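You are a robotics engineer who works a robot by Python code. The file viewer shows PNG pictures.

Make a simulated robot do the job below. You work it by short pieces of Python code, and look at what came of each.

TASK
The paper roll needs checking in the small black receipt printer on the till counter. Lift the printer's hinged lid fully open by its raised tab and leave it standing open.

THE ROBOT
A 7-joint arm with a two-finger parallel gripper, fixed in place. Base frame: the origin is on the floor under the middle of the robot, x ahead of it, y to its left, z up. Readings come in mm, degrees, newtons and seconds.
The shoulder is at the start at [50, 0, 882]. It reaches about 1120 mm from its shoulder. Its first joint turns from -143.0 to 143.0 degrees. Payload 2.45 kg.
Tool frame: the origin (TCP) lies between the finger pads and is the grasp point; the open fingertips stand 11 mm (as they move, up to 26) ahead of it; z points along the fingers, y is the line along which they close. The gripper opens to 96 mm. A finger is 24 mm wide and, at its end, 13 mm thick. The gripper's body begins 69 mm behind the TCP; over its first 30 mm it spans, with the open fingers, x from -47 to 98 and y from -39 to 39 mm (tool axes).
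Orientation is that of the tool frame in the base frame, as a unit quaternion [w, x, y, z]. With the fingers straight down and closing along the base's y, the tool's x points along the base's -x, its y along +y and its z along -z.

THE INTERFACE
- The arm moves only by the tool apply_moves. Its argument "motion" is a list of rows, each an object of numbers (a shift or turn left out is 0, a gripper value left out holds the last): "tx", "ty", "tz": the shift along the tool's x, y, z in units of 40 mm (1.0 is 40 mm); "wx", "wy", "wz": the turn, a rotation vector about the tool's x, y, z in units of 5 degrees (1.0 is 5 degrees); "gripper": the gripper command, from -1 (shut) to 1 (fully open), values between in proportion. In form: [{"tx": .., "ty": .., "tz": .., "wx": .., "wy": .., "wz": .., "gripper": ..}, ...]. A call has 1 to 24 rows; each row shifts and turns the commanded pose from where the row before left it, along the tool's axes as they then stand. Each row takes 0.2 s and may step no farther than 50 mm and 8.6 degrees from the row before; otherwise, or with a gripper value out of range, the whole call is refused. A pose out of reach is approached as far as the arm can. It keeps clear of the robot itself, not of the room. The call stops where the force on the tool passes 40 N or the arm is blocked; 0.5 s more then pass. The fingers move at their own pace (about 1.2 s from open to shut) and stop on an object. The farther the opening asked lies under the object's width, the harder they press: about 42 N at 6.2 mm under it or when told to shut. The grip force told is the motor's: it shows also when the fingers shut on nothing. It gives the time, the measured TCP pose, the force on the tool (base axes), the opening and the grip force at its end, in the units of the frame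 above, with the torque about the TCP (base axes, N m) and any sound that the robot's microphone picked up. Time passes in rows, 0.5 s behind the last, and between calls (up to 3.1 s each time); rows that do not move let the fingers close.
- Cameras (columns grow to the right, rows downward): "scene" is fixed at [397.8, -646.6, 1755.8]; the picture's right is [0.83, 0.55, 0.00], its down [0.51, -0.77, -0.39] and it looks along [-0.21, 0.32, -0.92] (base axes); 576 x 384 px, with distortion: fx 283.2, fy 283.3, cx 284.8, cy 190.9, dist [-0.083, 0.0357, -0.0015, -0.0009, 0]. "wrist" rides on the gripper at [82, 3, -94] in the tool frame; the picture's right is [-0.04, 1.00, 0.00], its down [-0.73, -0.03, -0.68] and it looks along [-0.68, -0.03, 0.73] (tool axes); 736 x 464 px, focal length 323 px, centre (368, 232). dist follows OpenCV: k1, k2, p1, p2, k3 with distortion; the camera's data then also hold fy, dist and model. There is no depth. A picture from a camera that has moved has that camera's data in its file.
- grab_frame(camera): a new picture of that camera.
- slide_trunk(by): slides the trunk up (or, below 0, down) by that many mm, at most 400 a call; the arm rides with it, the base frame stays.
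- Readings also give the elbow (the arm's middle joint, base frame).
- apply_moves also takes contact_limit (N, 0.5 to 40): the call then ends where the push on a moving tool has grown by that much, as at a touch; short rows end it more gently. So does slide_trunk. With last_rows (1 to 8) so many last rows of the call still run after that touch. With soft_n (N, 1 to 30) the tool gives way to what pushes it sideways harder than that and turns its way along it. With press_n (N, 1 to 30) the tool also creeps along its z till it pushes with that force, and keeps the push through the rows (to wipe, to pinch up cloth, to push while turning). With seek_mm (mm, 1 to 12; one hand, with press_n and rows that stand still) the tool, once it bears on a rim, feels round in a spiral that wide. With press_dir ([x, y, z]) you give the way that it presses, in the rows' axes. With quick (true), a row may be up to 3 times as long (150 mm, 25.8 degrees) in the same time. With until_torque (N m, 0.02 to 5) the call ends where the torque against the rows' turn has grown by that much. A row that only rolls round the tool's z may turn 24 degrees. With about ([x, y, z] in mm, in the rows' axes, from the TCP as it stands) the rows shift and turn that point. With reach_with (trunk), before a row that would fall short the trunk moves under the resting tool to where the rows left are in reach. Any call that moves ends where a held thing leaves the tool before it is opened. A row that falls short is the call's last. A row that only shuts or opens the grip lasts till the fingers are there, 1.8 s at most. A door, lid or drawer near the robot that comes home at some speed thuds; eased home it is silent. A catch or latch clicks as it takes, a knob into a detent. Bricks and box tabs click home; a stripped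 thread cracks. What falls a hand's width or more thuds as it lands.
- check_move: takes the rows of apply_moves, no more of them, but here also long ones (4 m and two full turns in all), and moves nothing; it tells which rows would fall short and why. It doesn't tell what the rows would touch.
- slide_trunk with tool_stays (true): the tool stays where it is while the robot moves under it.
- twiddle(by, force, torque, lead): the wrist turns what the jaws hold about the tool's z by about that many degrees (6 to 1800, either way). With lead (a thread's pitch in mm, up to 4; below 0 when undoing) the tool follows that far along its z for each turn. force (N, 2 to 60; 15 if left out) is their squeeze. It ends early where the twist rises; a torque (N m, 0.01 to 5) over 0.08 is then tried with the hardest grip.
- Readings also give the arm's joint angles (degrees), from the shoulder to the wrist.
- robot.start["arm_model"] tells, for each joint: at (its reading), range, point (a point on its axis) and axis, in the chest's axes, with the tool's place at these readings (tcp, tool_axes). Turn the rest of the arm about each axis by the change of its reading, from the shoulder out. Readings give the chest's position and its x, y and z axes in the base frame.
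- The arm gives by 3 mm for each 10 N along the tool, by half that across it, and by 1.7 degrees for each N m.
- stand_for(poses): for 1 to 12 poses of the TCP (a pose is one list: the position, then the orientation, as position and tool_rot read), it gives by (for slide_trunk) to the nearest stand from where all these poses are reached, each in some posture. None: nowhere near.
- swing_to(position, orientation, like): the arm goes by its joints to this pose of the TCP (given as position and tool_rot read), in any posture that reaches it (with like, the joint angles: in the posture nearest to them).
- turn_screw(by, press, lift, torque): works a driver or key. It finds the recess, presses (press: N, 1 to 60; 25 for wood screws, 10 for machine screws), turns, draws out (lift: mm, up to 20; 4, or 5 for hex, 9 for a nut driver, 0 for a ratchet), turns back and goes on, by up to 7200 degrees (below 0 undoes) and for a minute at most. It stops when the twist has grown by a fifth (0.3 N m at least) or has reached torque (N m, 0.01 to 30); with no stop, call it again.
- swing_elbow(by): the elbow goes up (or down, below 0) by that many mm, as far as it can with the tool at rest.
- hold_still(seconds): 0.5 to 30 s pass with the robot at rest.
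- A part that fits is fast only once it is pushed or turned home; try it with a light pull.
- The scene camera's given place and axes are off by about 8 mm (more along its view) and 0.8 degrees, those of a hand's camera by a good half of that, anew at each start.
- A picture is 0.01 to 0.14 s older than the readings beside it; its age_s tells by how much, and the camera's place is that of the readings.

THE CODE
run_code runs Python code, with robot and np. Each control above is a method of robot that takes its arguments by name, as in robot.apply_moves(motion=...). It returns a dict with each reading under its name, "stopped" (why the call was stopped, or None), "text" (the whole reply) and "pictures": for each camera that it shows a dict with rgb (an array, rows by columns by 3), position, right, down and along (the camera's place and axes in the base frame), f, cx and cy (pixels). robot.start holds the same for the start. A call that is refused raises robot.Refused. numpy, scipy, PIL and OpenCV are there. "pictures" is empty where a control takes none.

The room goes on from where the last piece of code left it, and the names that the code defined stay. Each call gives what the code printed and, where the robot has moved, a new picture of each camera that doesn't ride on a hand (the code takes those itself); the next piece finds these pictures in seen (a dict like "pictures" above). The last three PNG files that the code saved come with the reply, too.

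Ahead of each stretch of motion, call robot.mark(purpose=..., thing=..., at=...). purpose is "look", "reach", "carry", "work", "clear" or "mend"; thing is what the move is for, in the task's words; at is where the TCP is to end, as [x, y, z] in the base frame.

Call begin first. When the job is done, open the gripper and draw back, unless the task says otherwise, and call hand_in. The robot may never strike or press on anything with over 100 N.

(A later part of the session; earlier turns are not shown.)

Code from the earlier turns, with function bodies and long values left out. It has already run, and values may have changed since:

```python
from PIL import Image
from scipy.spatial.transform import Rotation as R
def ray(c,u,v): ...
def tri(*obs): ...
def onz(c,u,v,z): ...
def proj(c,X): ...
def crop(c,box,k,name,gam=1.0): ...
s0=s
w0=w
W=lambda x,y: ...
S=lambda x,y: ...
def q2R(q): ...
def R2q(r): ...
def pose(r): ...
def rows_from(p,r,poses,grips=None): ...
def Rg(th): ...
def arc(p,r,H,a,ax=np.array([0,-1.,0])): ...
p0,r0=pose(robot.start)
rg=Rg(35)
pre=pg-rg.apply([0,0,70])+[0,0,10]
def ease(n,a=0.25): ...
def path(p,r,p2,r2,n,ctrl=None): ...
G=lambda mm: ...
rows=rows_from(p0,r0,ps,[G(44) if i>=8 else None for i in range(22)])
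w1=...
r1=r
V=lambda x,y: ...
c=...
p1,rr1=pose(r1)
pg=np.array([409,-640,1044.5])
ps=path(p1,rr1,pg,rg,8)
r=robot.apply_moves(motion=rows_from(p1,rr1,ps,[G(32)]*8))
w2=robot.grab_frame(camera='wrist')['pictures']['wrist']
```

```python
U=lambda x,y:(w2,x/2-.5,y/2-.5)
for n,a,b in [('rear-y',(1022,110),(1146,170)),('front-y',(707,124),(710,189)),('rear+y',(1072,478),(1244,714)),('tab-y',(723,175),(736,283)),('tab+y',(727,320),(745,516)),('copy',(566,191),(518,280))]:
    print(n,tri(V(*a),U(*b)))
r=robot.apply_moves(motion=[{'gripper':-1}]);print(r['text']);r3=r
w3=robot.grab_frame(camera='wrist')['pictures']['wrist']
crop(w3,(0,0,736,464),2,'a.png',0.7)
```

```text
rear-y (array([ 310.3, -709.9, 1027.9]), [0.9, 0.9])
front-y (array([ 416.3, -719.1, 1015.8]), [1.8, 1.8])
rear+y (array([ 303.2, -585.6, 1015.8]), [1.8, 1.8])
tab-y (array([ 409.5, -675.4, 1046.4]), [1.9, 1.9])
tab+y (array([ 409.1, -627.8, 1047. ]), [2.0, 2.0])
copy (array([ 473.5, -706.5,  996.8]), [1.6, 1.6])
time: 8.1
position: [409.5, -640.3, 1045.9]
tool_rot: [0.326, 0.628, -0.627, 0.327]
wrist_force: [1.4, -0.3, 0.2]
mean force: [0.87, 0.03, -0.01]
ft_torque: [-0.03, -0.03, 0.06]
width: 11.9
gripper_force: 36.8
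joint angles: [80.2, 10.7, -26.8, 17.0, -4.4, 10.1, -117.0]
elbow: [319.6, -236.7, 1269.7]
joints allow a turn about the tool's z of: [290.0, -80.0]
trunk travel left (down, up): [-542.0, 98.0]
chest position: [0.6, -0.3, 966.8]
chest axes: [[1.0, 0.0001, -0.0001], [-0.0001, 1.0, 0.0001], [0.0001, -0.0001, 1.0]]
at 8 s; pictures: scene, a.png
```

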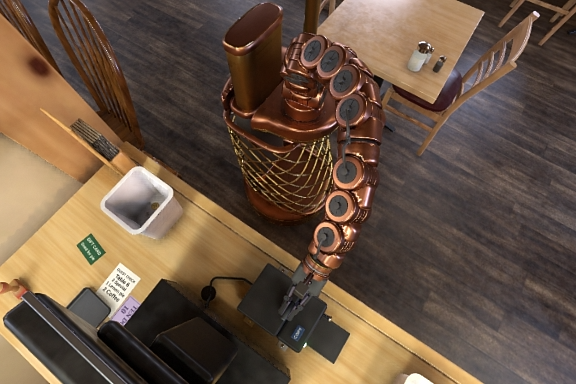

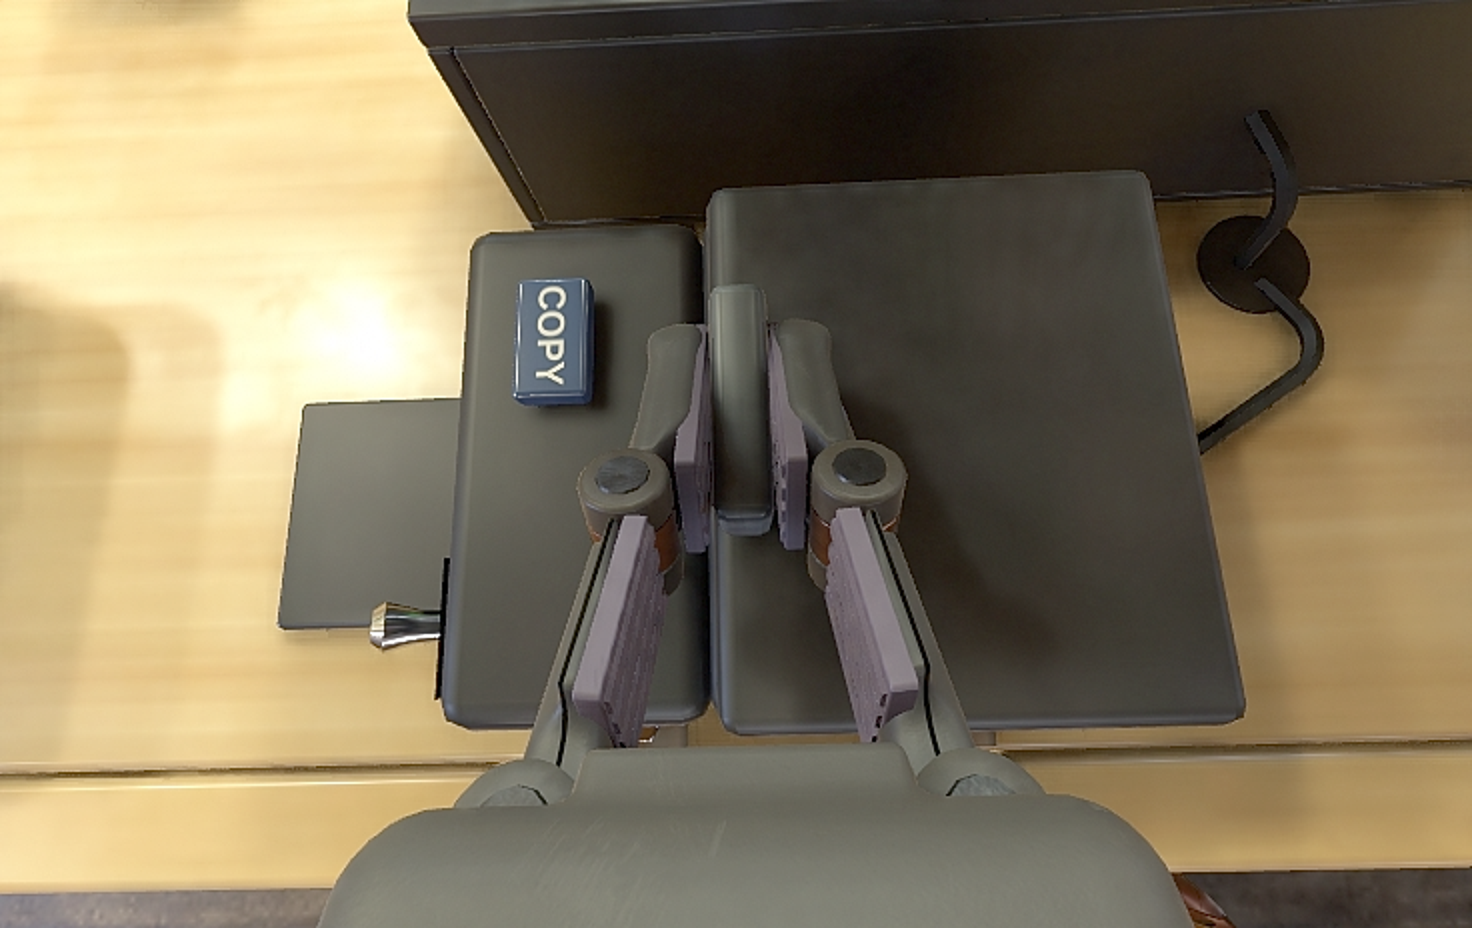

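```python
p3,rr3=pose(r3)
H=np.array([304,-650,1007.])
robot.mark(purpose='work',thing="the printer's hinged lid",at=arc(p3,rr3,H,105)[0].round().tolist())
ps=[arc(p3,rr3,H,a) for a in 60*ease(16,0.2)]
r=robot.apply_moves(motion=rows_from(p3,rr3,ps),soft_n=4);print(r['text']);r4=r
def rep(r):
    p,rr=pose(r);d=p-H;d0=p3-H
    print('hand turn',np.degrees((rr*rr3.inv()).as_rotvec()).round(1),'pos angle',np.degrees(np.arctan2(d[2],d[0])-np.arctan2(d0[2],d0[0])).round(1),'radius',np.hypot(d[0],d[2]).round(1),np.hypot(d0[0],d0[2]).round(1))
rep(r)
w4=robot.grab_frame(camera='wrist')['pictures']['wrist']
crop(w4,(0,0,736,464),2,'a.png',0.7)
```

```text
time: 11.6
position: [328.9, -641.5, 1121.0]
tool_rot: [0.011, -0.386, 0.701, -0.599]
wrist_force: [7.3, -2.1, 0.4]
ft_torque: [0.32, -0.79, -0.08]
width: 12.2
gripper_force: 41.9
joint angles: [66.7, 6.6, 6.7, 28.4, -15.5, -8.8, -119.1]
elbow: [117.8, -275.3, 1337.8]
joints allow a turn about the tool's z of: [360.0, -130.0]
trunk travel left (down, up): [-542.0, 98.0]
chest position: [0.8, -0.4, 966.7]
chest axes: [[1.0, 0.0003, -0.0003], [-0.0003, 1.0, 0.0002], [0.0003, -0.0002, 1.0]]
hand turn [ -1.6 -58.1   0.1] pos angle 57.4 radius 116.7 112.4
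at 12 s; pictures: scene, a.png
```

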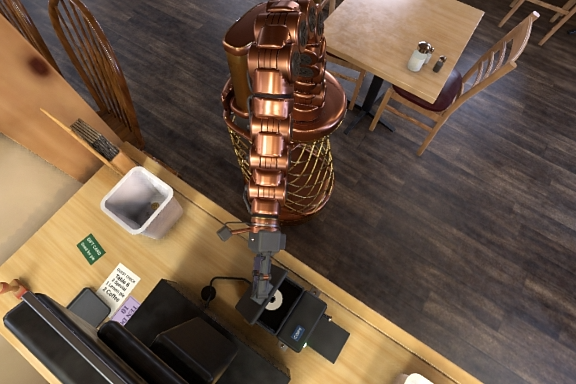

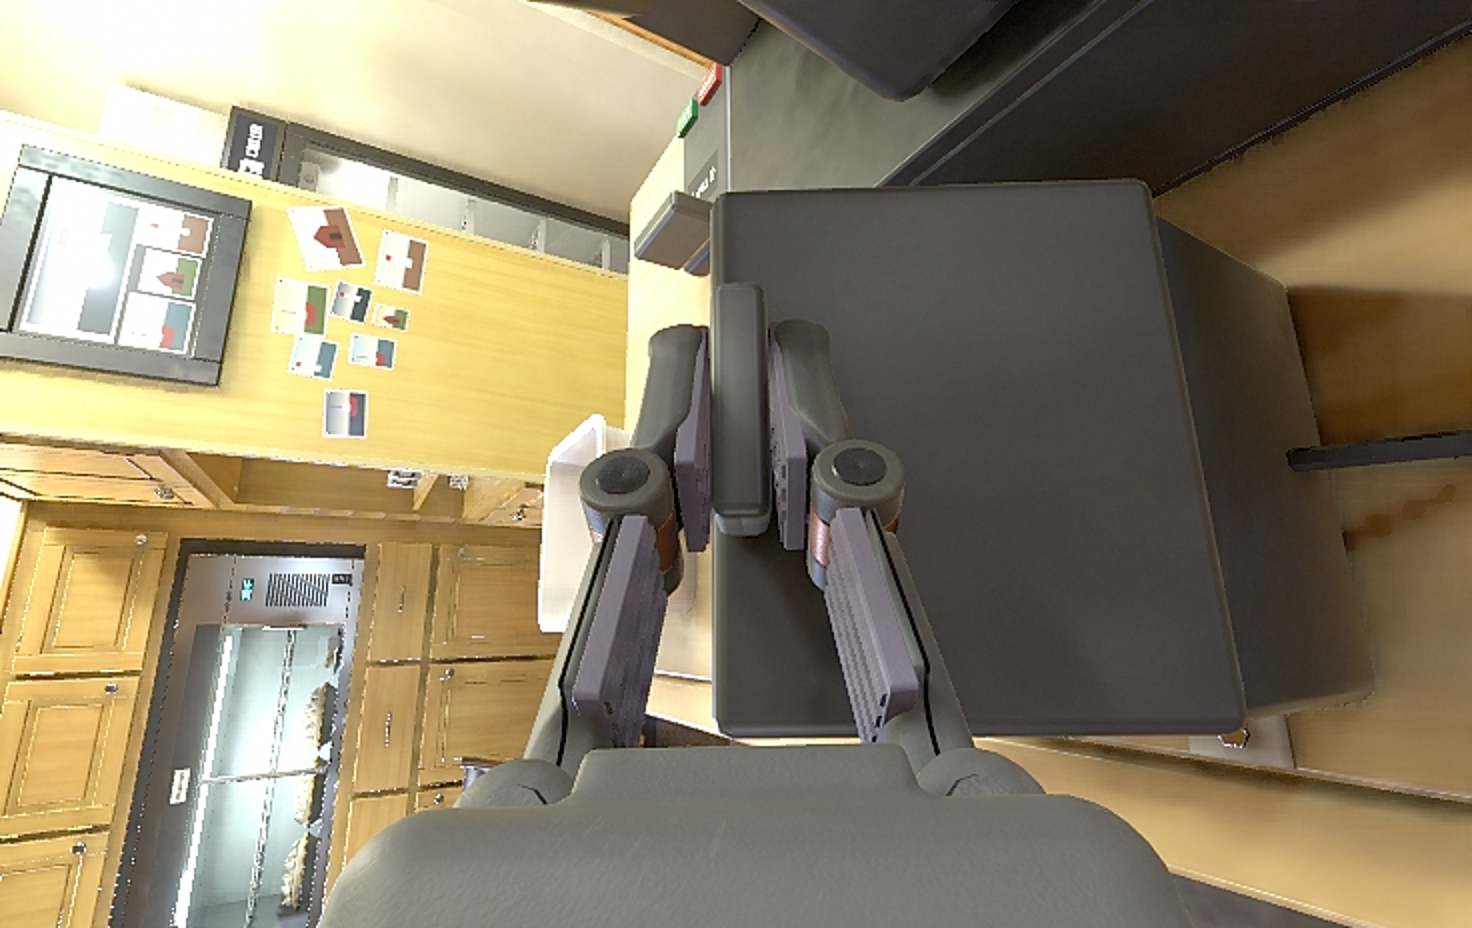

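```python
from scipy.optimize import least_squares
crop(w3,(340,70,640,380),4,'a.png',0.6)
crop(w4,(340,70,640,380),4,'b.png',0.6)
p4,rr4=pose(r4)
for a in (58,59,60,61):
    Q=R.from_rotvec([0,-np.radians(a),0]).as_matrix()[np.ix_([0,2],[0,2])]
    g3=p3+rr3.apply([-3,0,12]);g4=p4+rr4.apply([-3,0,12])
    print(a,np.linalg.solve(np.eye(2)-Q,g4[[0,2]]-Q@g3[[0,2]]))
```

```text
58 [ 301.22114711 1010.76952015]
59 [ 302.67820842 1012.09967926]
60 [ 304.0910031  1013.38942712]
61 [ 305.46172389 1014.6407655 ]
at 12 s; pictures: a.png, b.png
```

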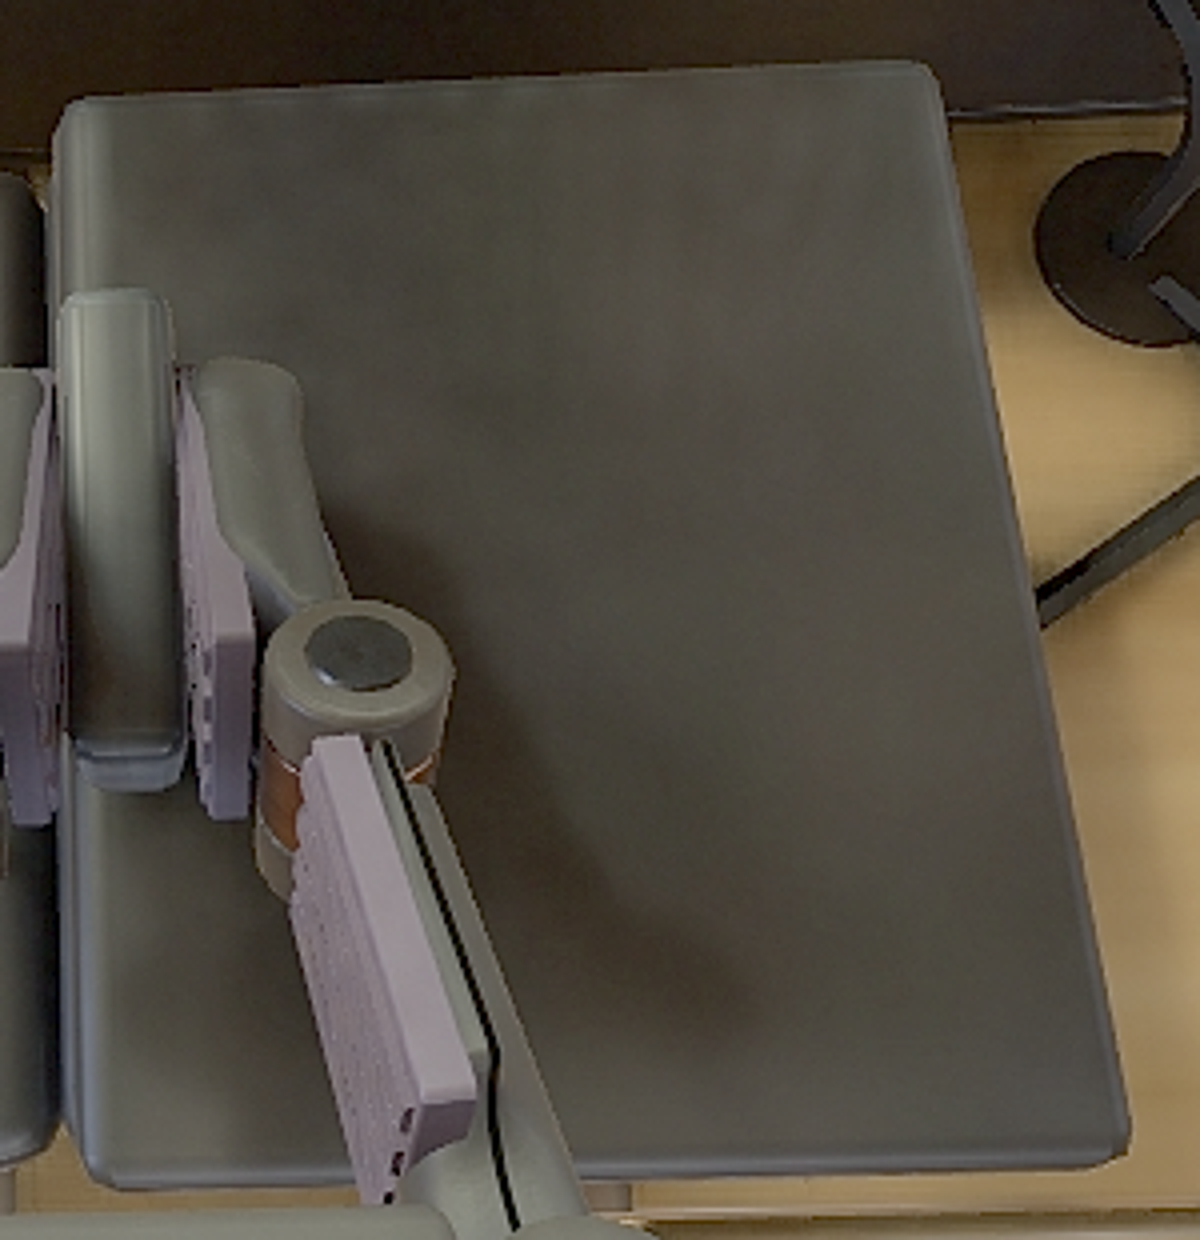

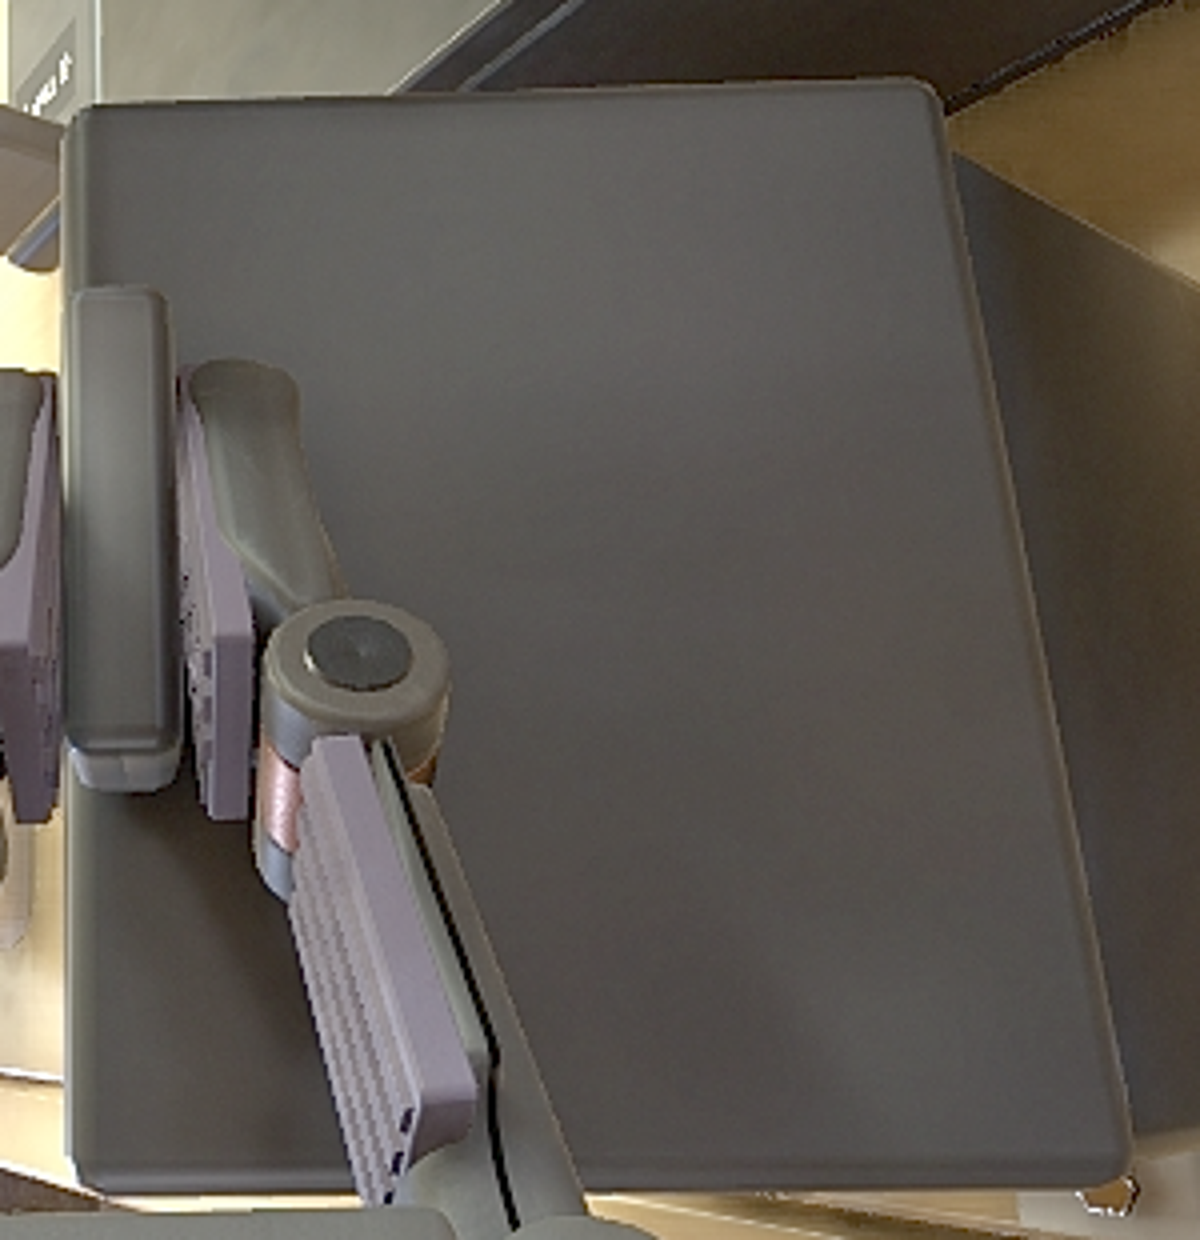

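```python
H=np.array([302.5,-650,1011.8])
ps=[]
pi_,ri_=arc(p3,rr3,H,58.8);dp=p4-pi_;dr=(rr4*ri_.inv()).as_rotvec()
for i,a in enumerate(np.linspace(58.8,120,25)[1:]):
    p,rr=arc(p3,rr3,H,a);k=max(0,1-(i+1)/3)
    ps.append((p+k*dp,R.from_rotvec(k*dr)*rr))
rows=rows_from(p4,rr4,ps)
c=robot.check_move(motion=rows)['text'];print(c)
if 'every row' in c:
    r=robot.apply_moves(motion=rows,contact_limit=8);print(r['text']);r5=r;rep(r)
    w5=robot.grab_frame(camera='wrist')['pictures']['wrist']
    crop(w5,(0,0,736,464),2,'a.png',0.7)
```

```text
every row is in reach
time: 15.9
position: [246.5, -640.5, 1110.5]
tool_rot: [-0.275, 0.151, -0.648, 0.694]
wrist_force: [2.0, -2.8, -3.0]
ft_torque: [0.03, 0.2, -0.25]
width: 12.2
gripper_force: 42.1
joint angles: [76.6, 9.2, 28.3, 31.4, -55.8, -17.0, -99.9]
elbow: [-43.7, -311.9, 1214.6]
joints allow a turn about the tool's z of: [280.0, -150.0]
trunk travel left (down, up): [-542.0, 98.0]
chest position: [0.5, -0.6, 967.2]
chest axes: [[1.0, -0.0003, -0.0001], [0.0003, 1.0, 0.0004], [0.0001, -0.0004, 1.0]]
stopped in row 19: the force on the tool changed by as much as was asked; the commanded pose now lies on the row's line, as far along as the tool got
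hand turn [  -0.2 -100.7    0.5] pos angle 101.9 radius 113.5 112.3
at 16 s; pictures: scene, a.png
```

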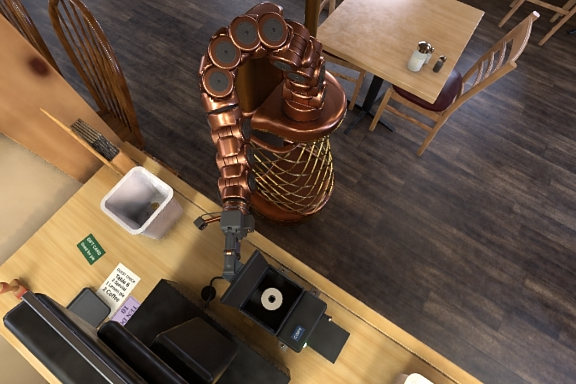

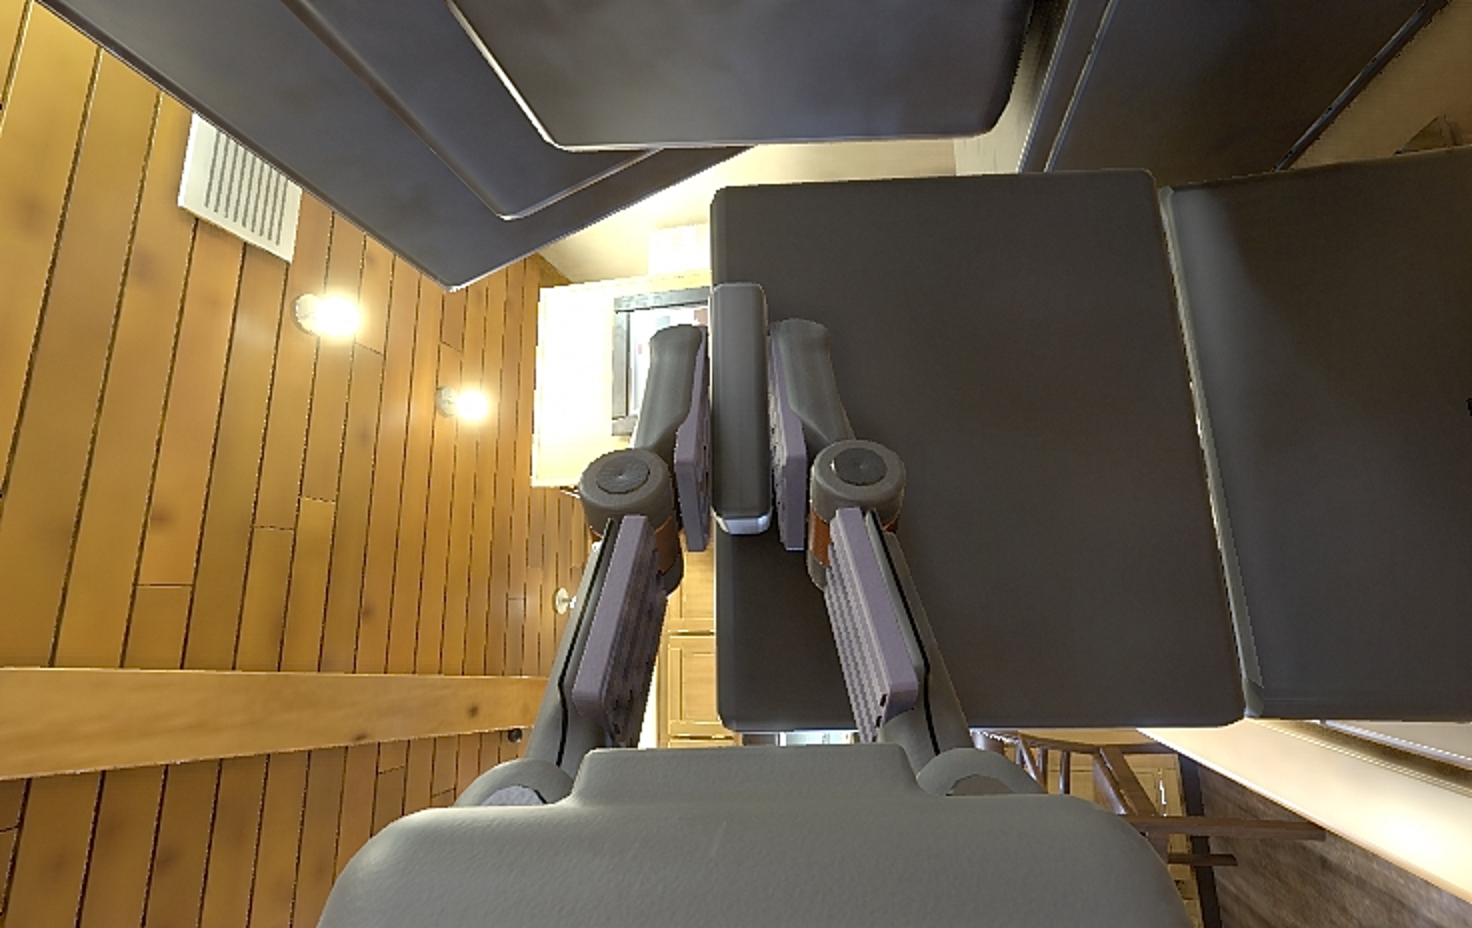

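```python
def mom(r):
    p,rr=pose(r);F=np.array(r.get('mean force',r['wrist_force']));return (np.cross((p-H)/1000,F)+r['ft_torque']).round(2)
r=robot.hold_still(seconds=0.5);print(r['text']);rep(r);print(mom(r3),mom(r4),mom(r5),mom(r));r6=r
crop(seen['scene'],(190,220,360,370),7,'a.png',0.6)
```

```text
time: 16.4
position: [246.5, -640.4, 1110.5]
tool_rot: [-0.274, 0.153, -0.649, 0.693]
wrist_force: [1.2, -3.3, -2.7]
mean force: [1.22, -2.51, -2.59]
ft_torque: [0.01, 0.12, 0.43]
width: 12.2
gripper_force: 42.0
joint angles: [76.6, 9.2, 28.3, 31.4, -55.5, -16.9, -100.1]
elbow: [-40.3, -311.0, 1219.9]
trunk travel left (down, up): [-542.0, 98.0]
chest position: [0.5, -0.5, 967.3]
chest axes: [[1.0, -0.0001, -0.0001], [0.0001, 1.0, 0.0004], [0.0001, -0.0004, 1.0]]
hand turn [  -0.  -100.4    0.5] pos angle 101.9 radius 113.5 112.3
[-0.03  0.    0.05] [ 0.55 -0.   -0.2 ] [ 0.28  0.23 -0.11] [0.23 0.1  0.56]
at 16 s; pictures: scene, a.png
```

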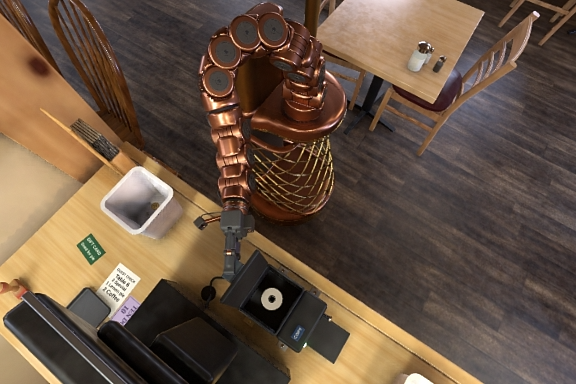

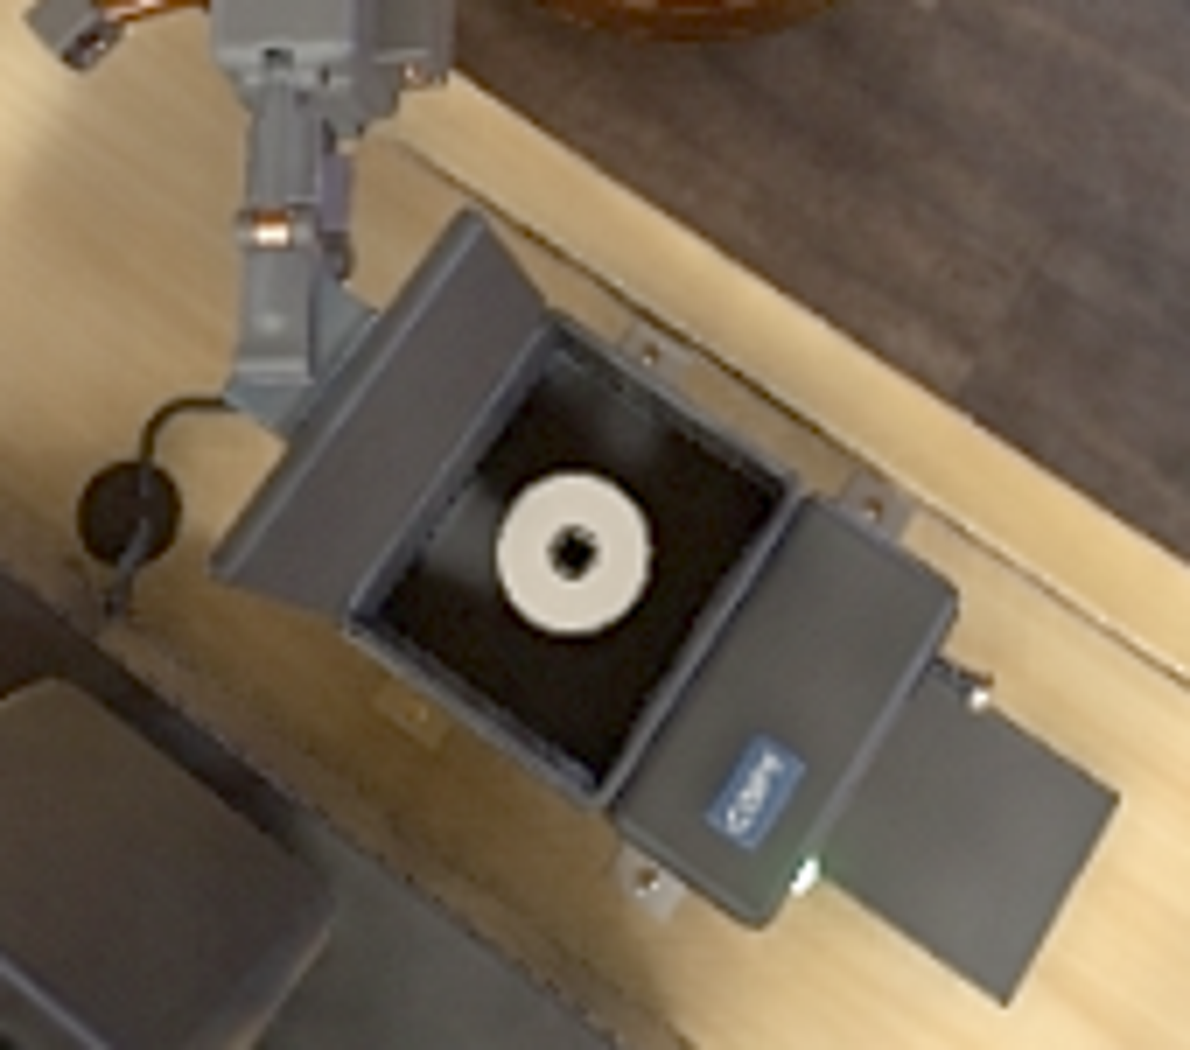

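```python
p6,rr6=pose(r6)
ps=[arc(p6,rr6,H,a) for a in np.arange(1,17)*1.0]
rows=rows_from(p6,rr6,ps)
c=robot.check_move(motion=rows)['text'];print(c)
if 'every row' in c:
    r=robot.apply_moves(motion=rows,contact_limit=7);print(r['text']);r7=r;rep(r);print(mom(r))
    w7=robot.grab_frame(camera='wrist')['pictures']['wrist']
    crop(w7,(0,0,736,464),2,'a.png',0.7)
```

```text
every row is in reach
time: 17.5
position: [246.5, -640.4, 1110.3]
tool_rot: [-0.276, 0.15, -0.645, 0.696]
wrist_force: [2.7, -2.3, -2.8]
ft_torque: [-0.12, 0.44, -0.2]
width: 12.2
gripper_force: 41.7
joint angles: [76.7, 9.3, 28.3, 31.4, -56.0, -17.2, -99.6]
elbow: [-45.2, -313.5, 1213.7]
joints allow a turn about the tool's z of: [270.0, -150.0]
trunk travel left (down, up): [-542.0, 98.0]
chest position: [0.6, -0.5, 967.2]
chest axes: [[1.0, -0.0002, -0.0001], [0.0002, 1.0, 0.0003], [0.0001, -0.0003, 1.0]]
stopped in row 3: the force on the tool changed by as much as was asked; the commanded pose now lies on the row's line, as far along as the tool got
hand turn [  -0.4 -101.     0.8] pos angle 101.9 radius 113.3 112.3
[ 0.08  0.55 -0.1 ]
at 18 s; pictures: scene, a.png
```

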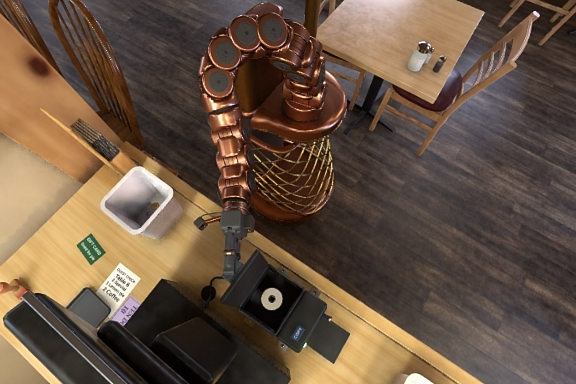

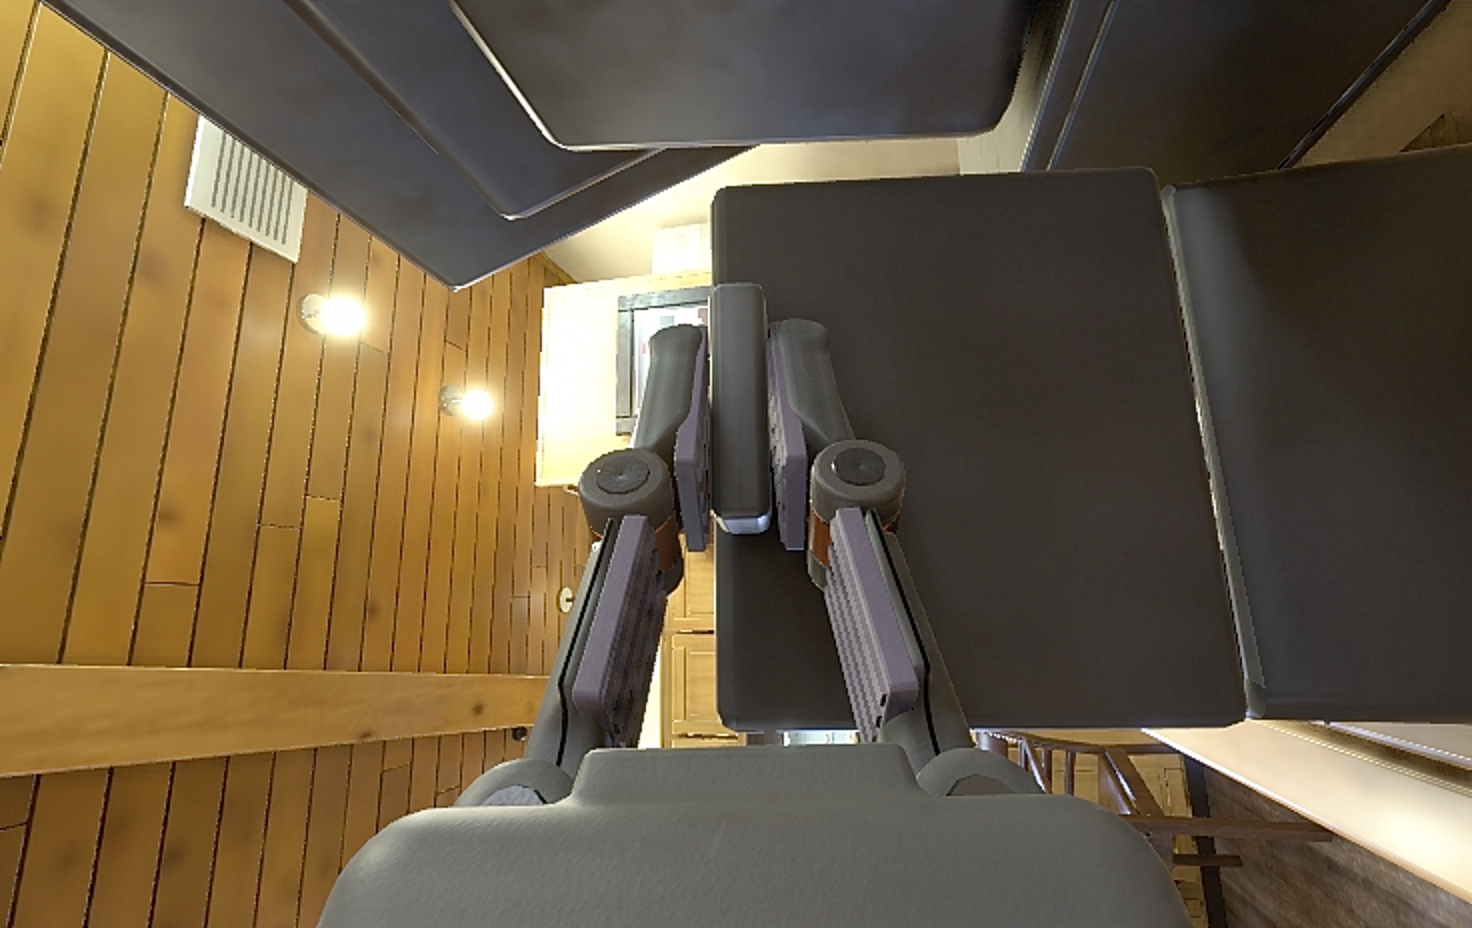

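```python
p7,rr7=pose(r7);back=-rr7.apply([0,0,1])
ps=[(p7,rr7)]+[(p7+back*d,rr7) for d in (4,14,30,50)]
a=p7+back*50;c_=p7+back*85;e=c_+[0,15,90]
ps+=[((1-u)**2*a+2*u*(1-u)*c_+u*u*e,rr7) for u in (.25,.48,.68,.84,.95,1)]
rows=rows_from(p7,rr7,ps,[G(44)]*6+[1]*5)
c=robot.check_move(motion=rows)['text'];print(c,e)
if 'every row' in c:
    robot.mark(purpose='clear',thing="the printer's hinged lid",at=e.round().tolist())
    r=robot.apply_moves(motion=rows);print(r['text']);r8=r
    w8=robot.grab_frame(camera='wrist')['pictures']['wrist']
    crop(w8,(0,0,736,464),2,'a.png',0.7)
```

```text
every row is in reach [ 198.44616847 -556.06037311 1189.91513516]
time: 21.2
position: [194.6, -554.4, 1190.2]
tool_rot: [-0.286, 0.138, -0.643, 0.697]
wrist_force: [1.2, 0.5, 0.1]
ft_torque: [0.0, 0.02, -0.01]
width: 96.0
gripper_force: 0.0
joint angles: [93.2, 3.9, 29.2, 36.2, -54.9, -14.5, -102.0]
elbow: [-104.8, -219.0, 1262.0]
joints allow a turn about the tool's z of: [280.0, -120.0]
trunk travel left (down, up): [-542.0, 98.0]
chest position: [0.4, -0.3, 966.9]
chest axes: [[1.0, -0.0001, 0.0001], [0.0001, 1.0, 0.0001], [-0.0001, -0.0001, 1.0]]
at 21 s; pictures: scene, a.png
```

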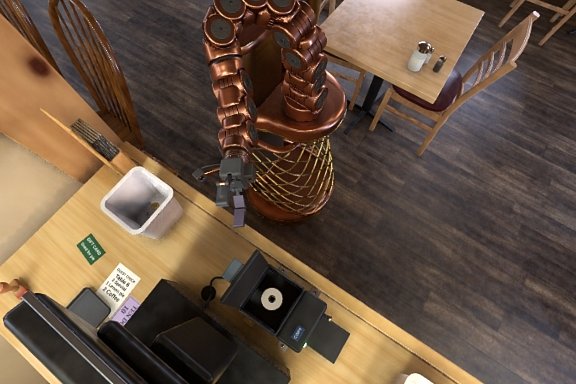

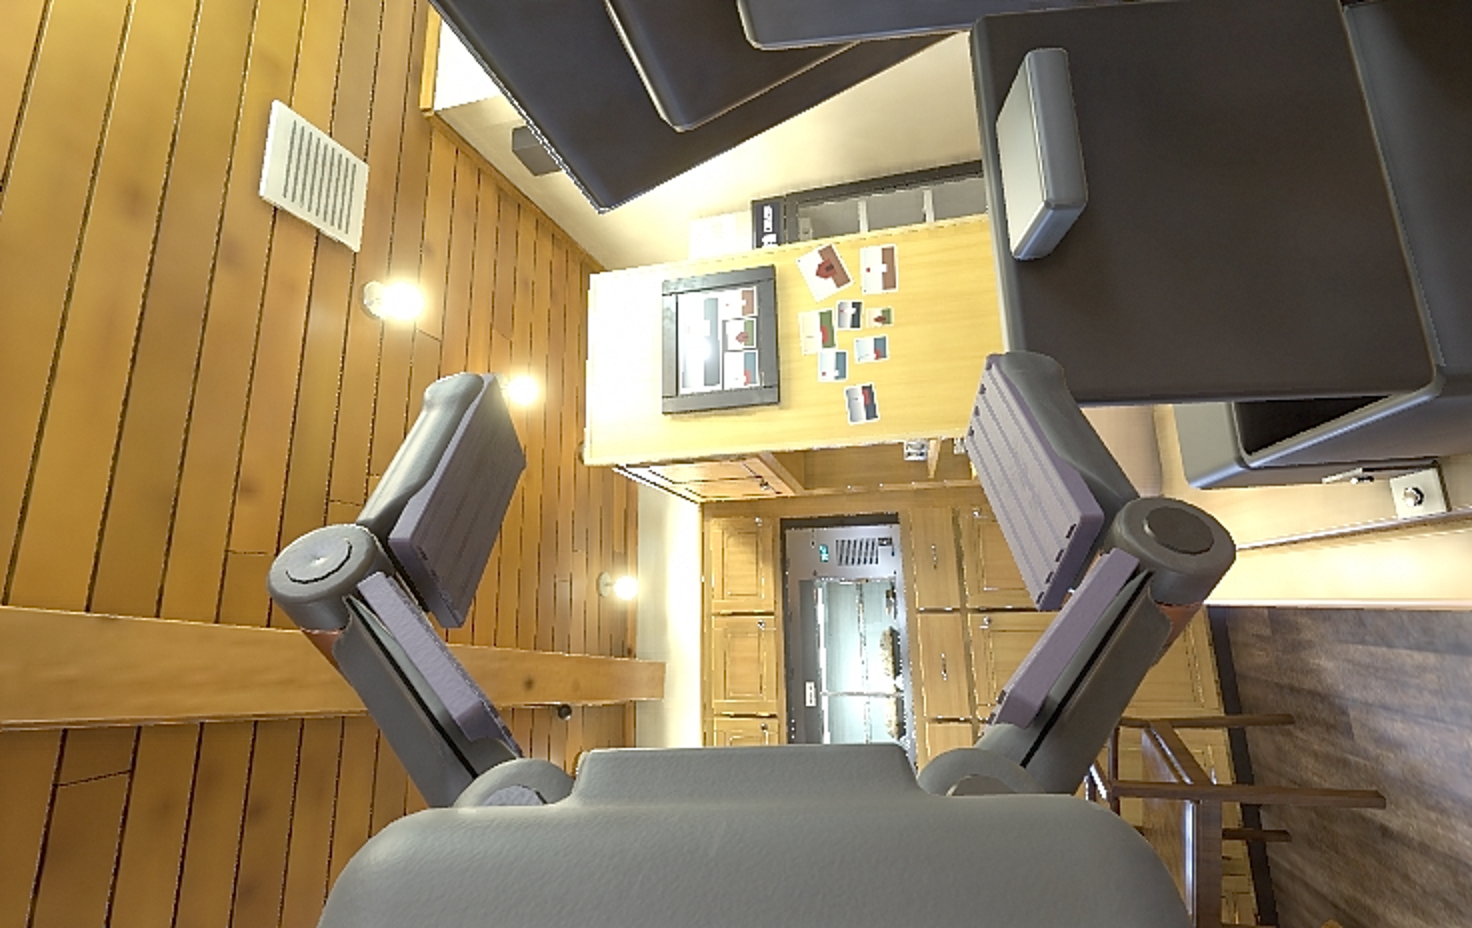

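```python
s9=robot.grab_frame(camera='scene')['pictures']['scene']
crop(s9,(190,220,360,370),7,'a.png',0.6)
Image.fromarray(np.vstack([s0['rgb'][100:],s9['rgb'][100:]])).resize((1152,1136),Image.BICUBIC).save('b.png')
```

```text
at 21 s; pictures: a.png, b.png
```

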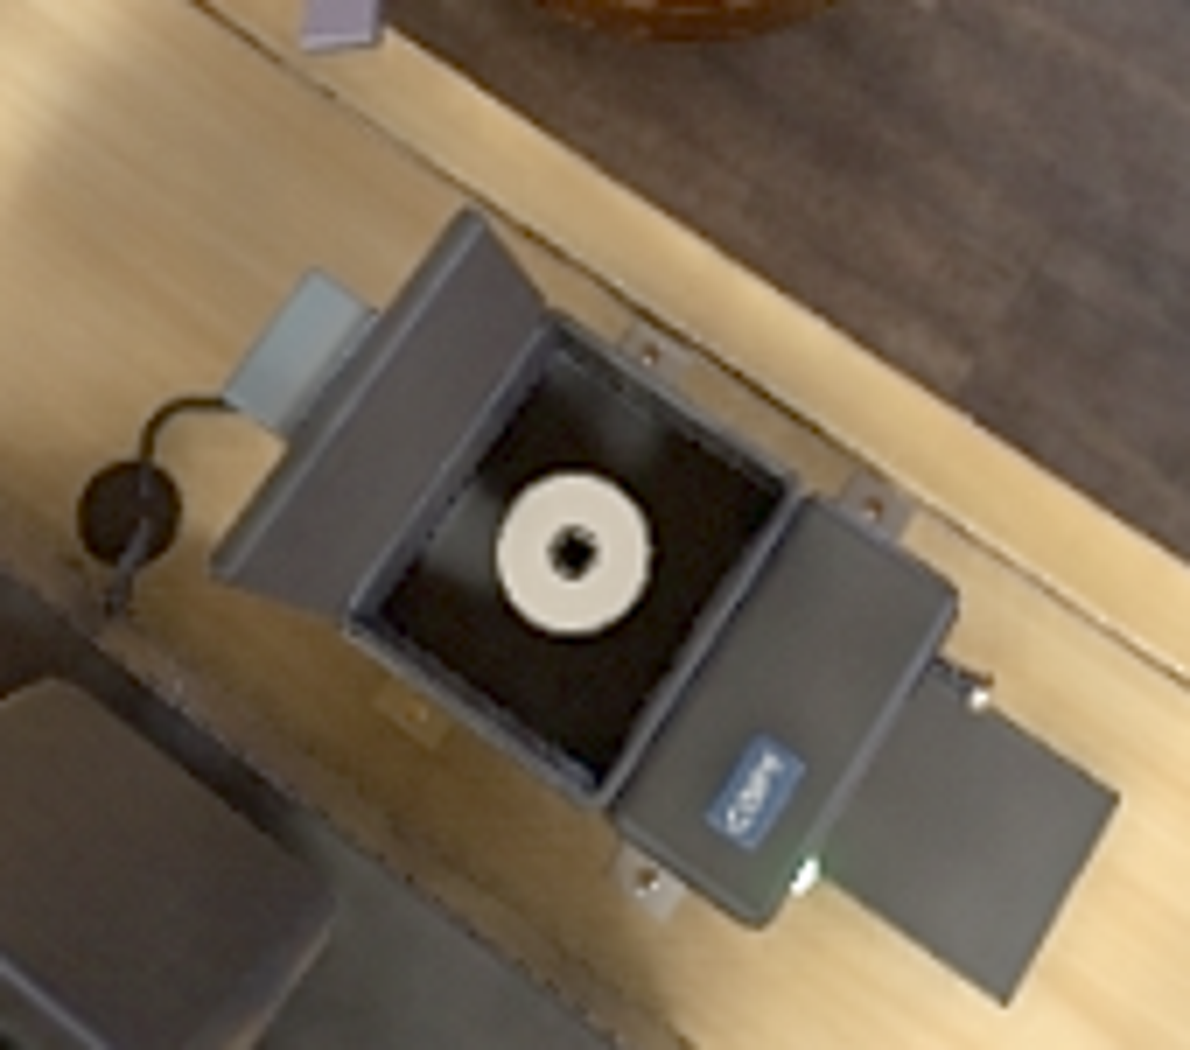

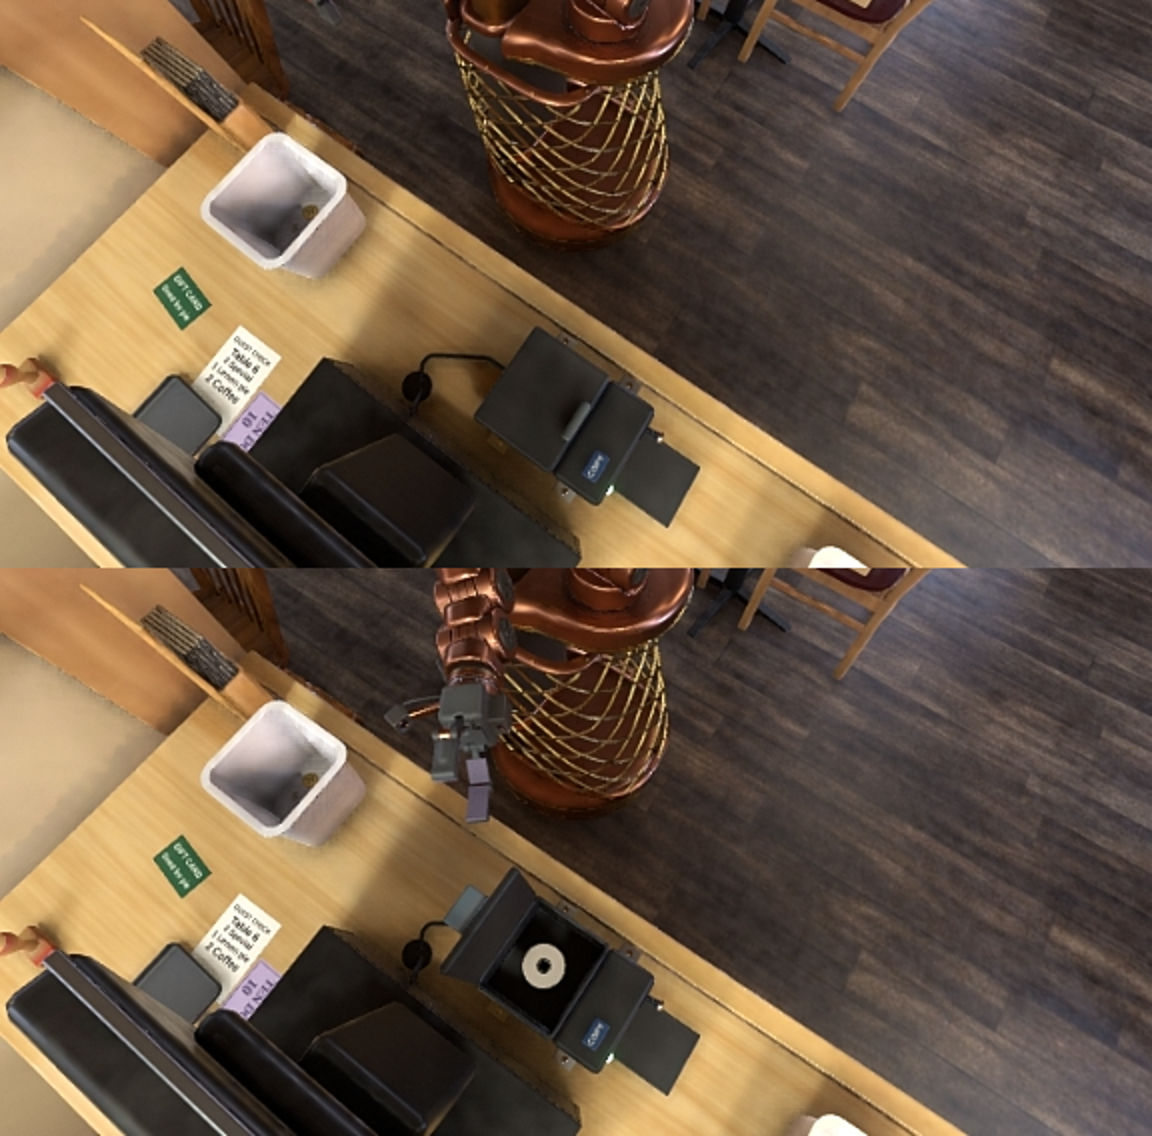

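Request:
hand_in()

```text
Handed in.
```

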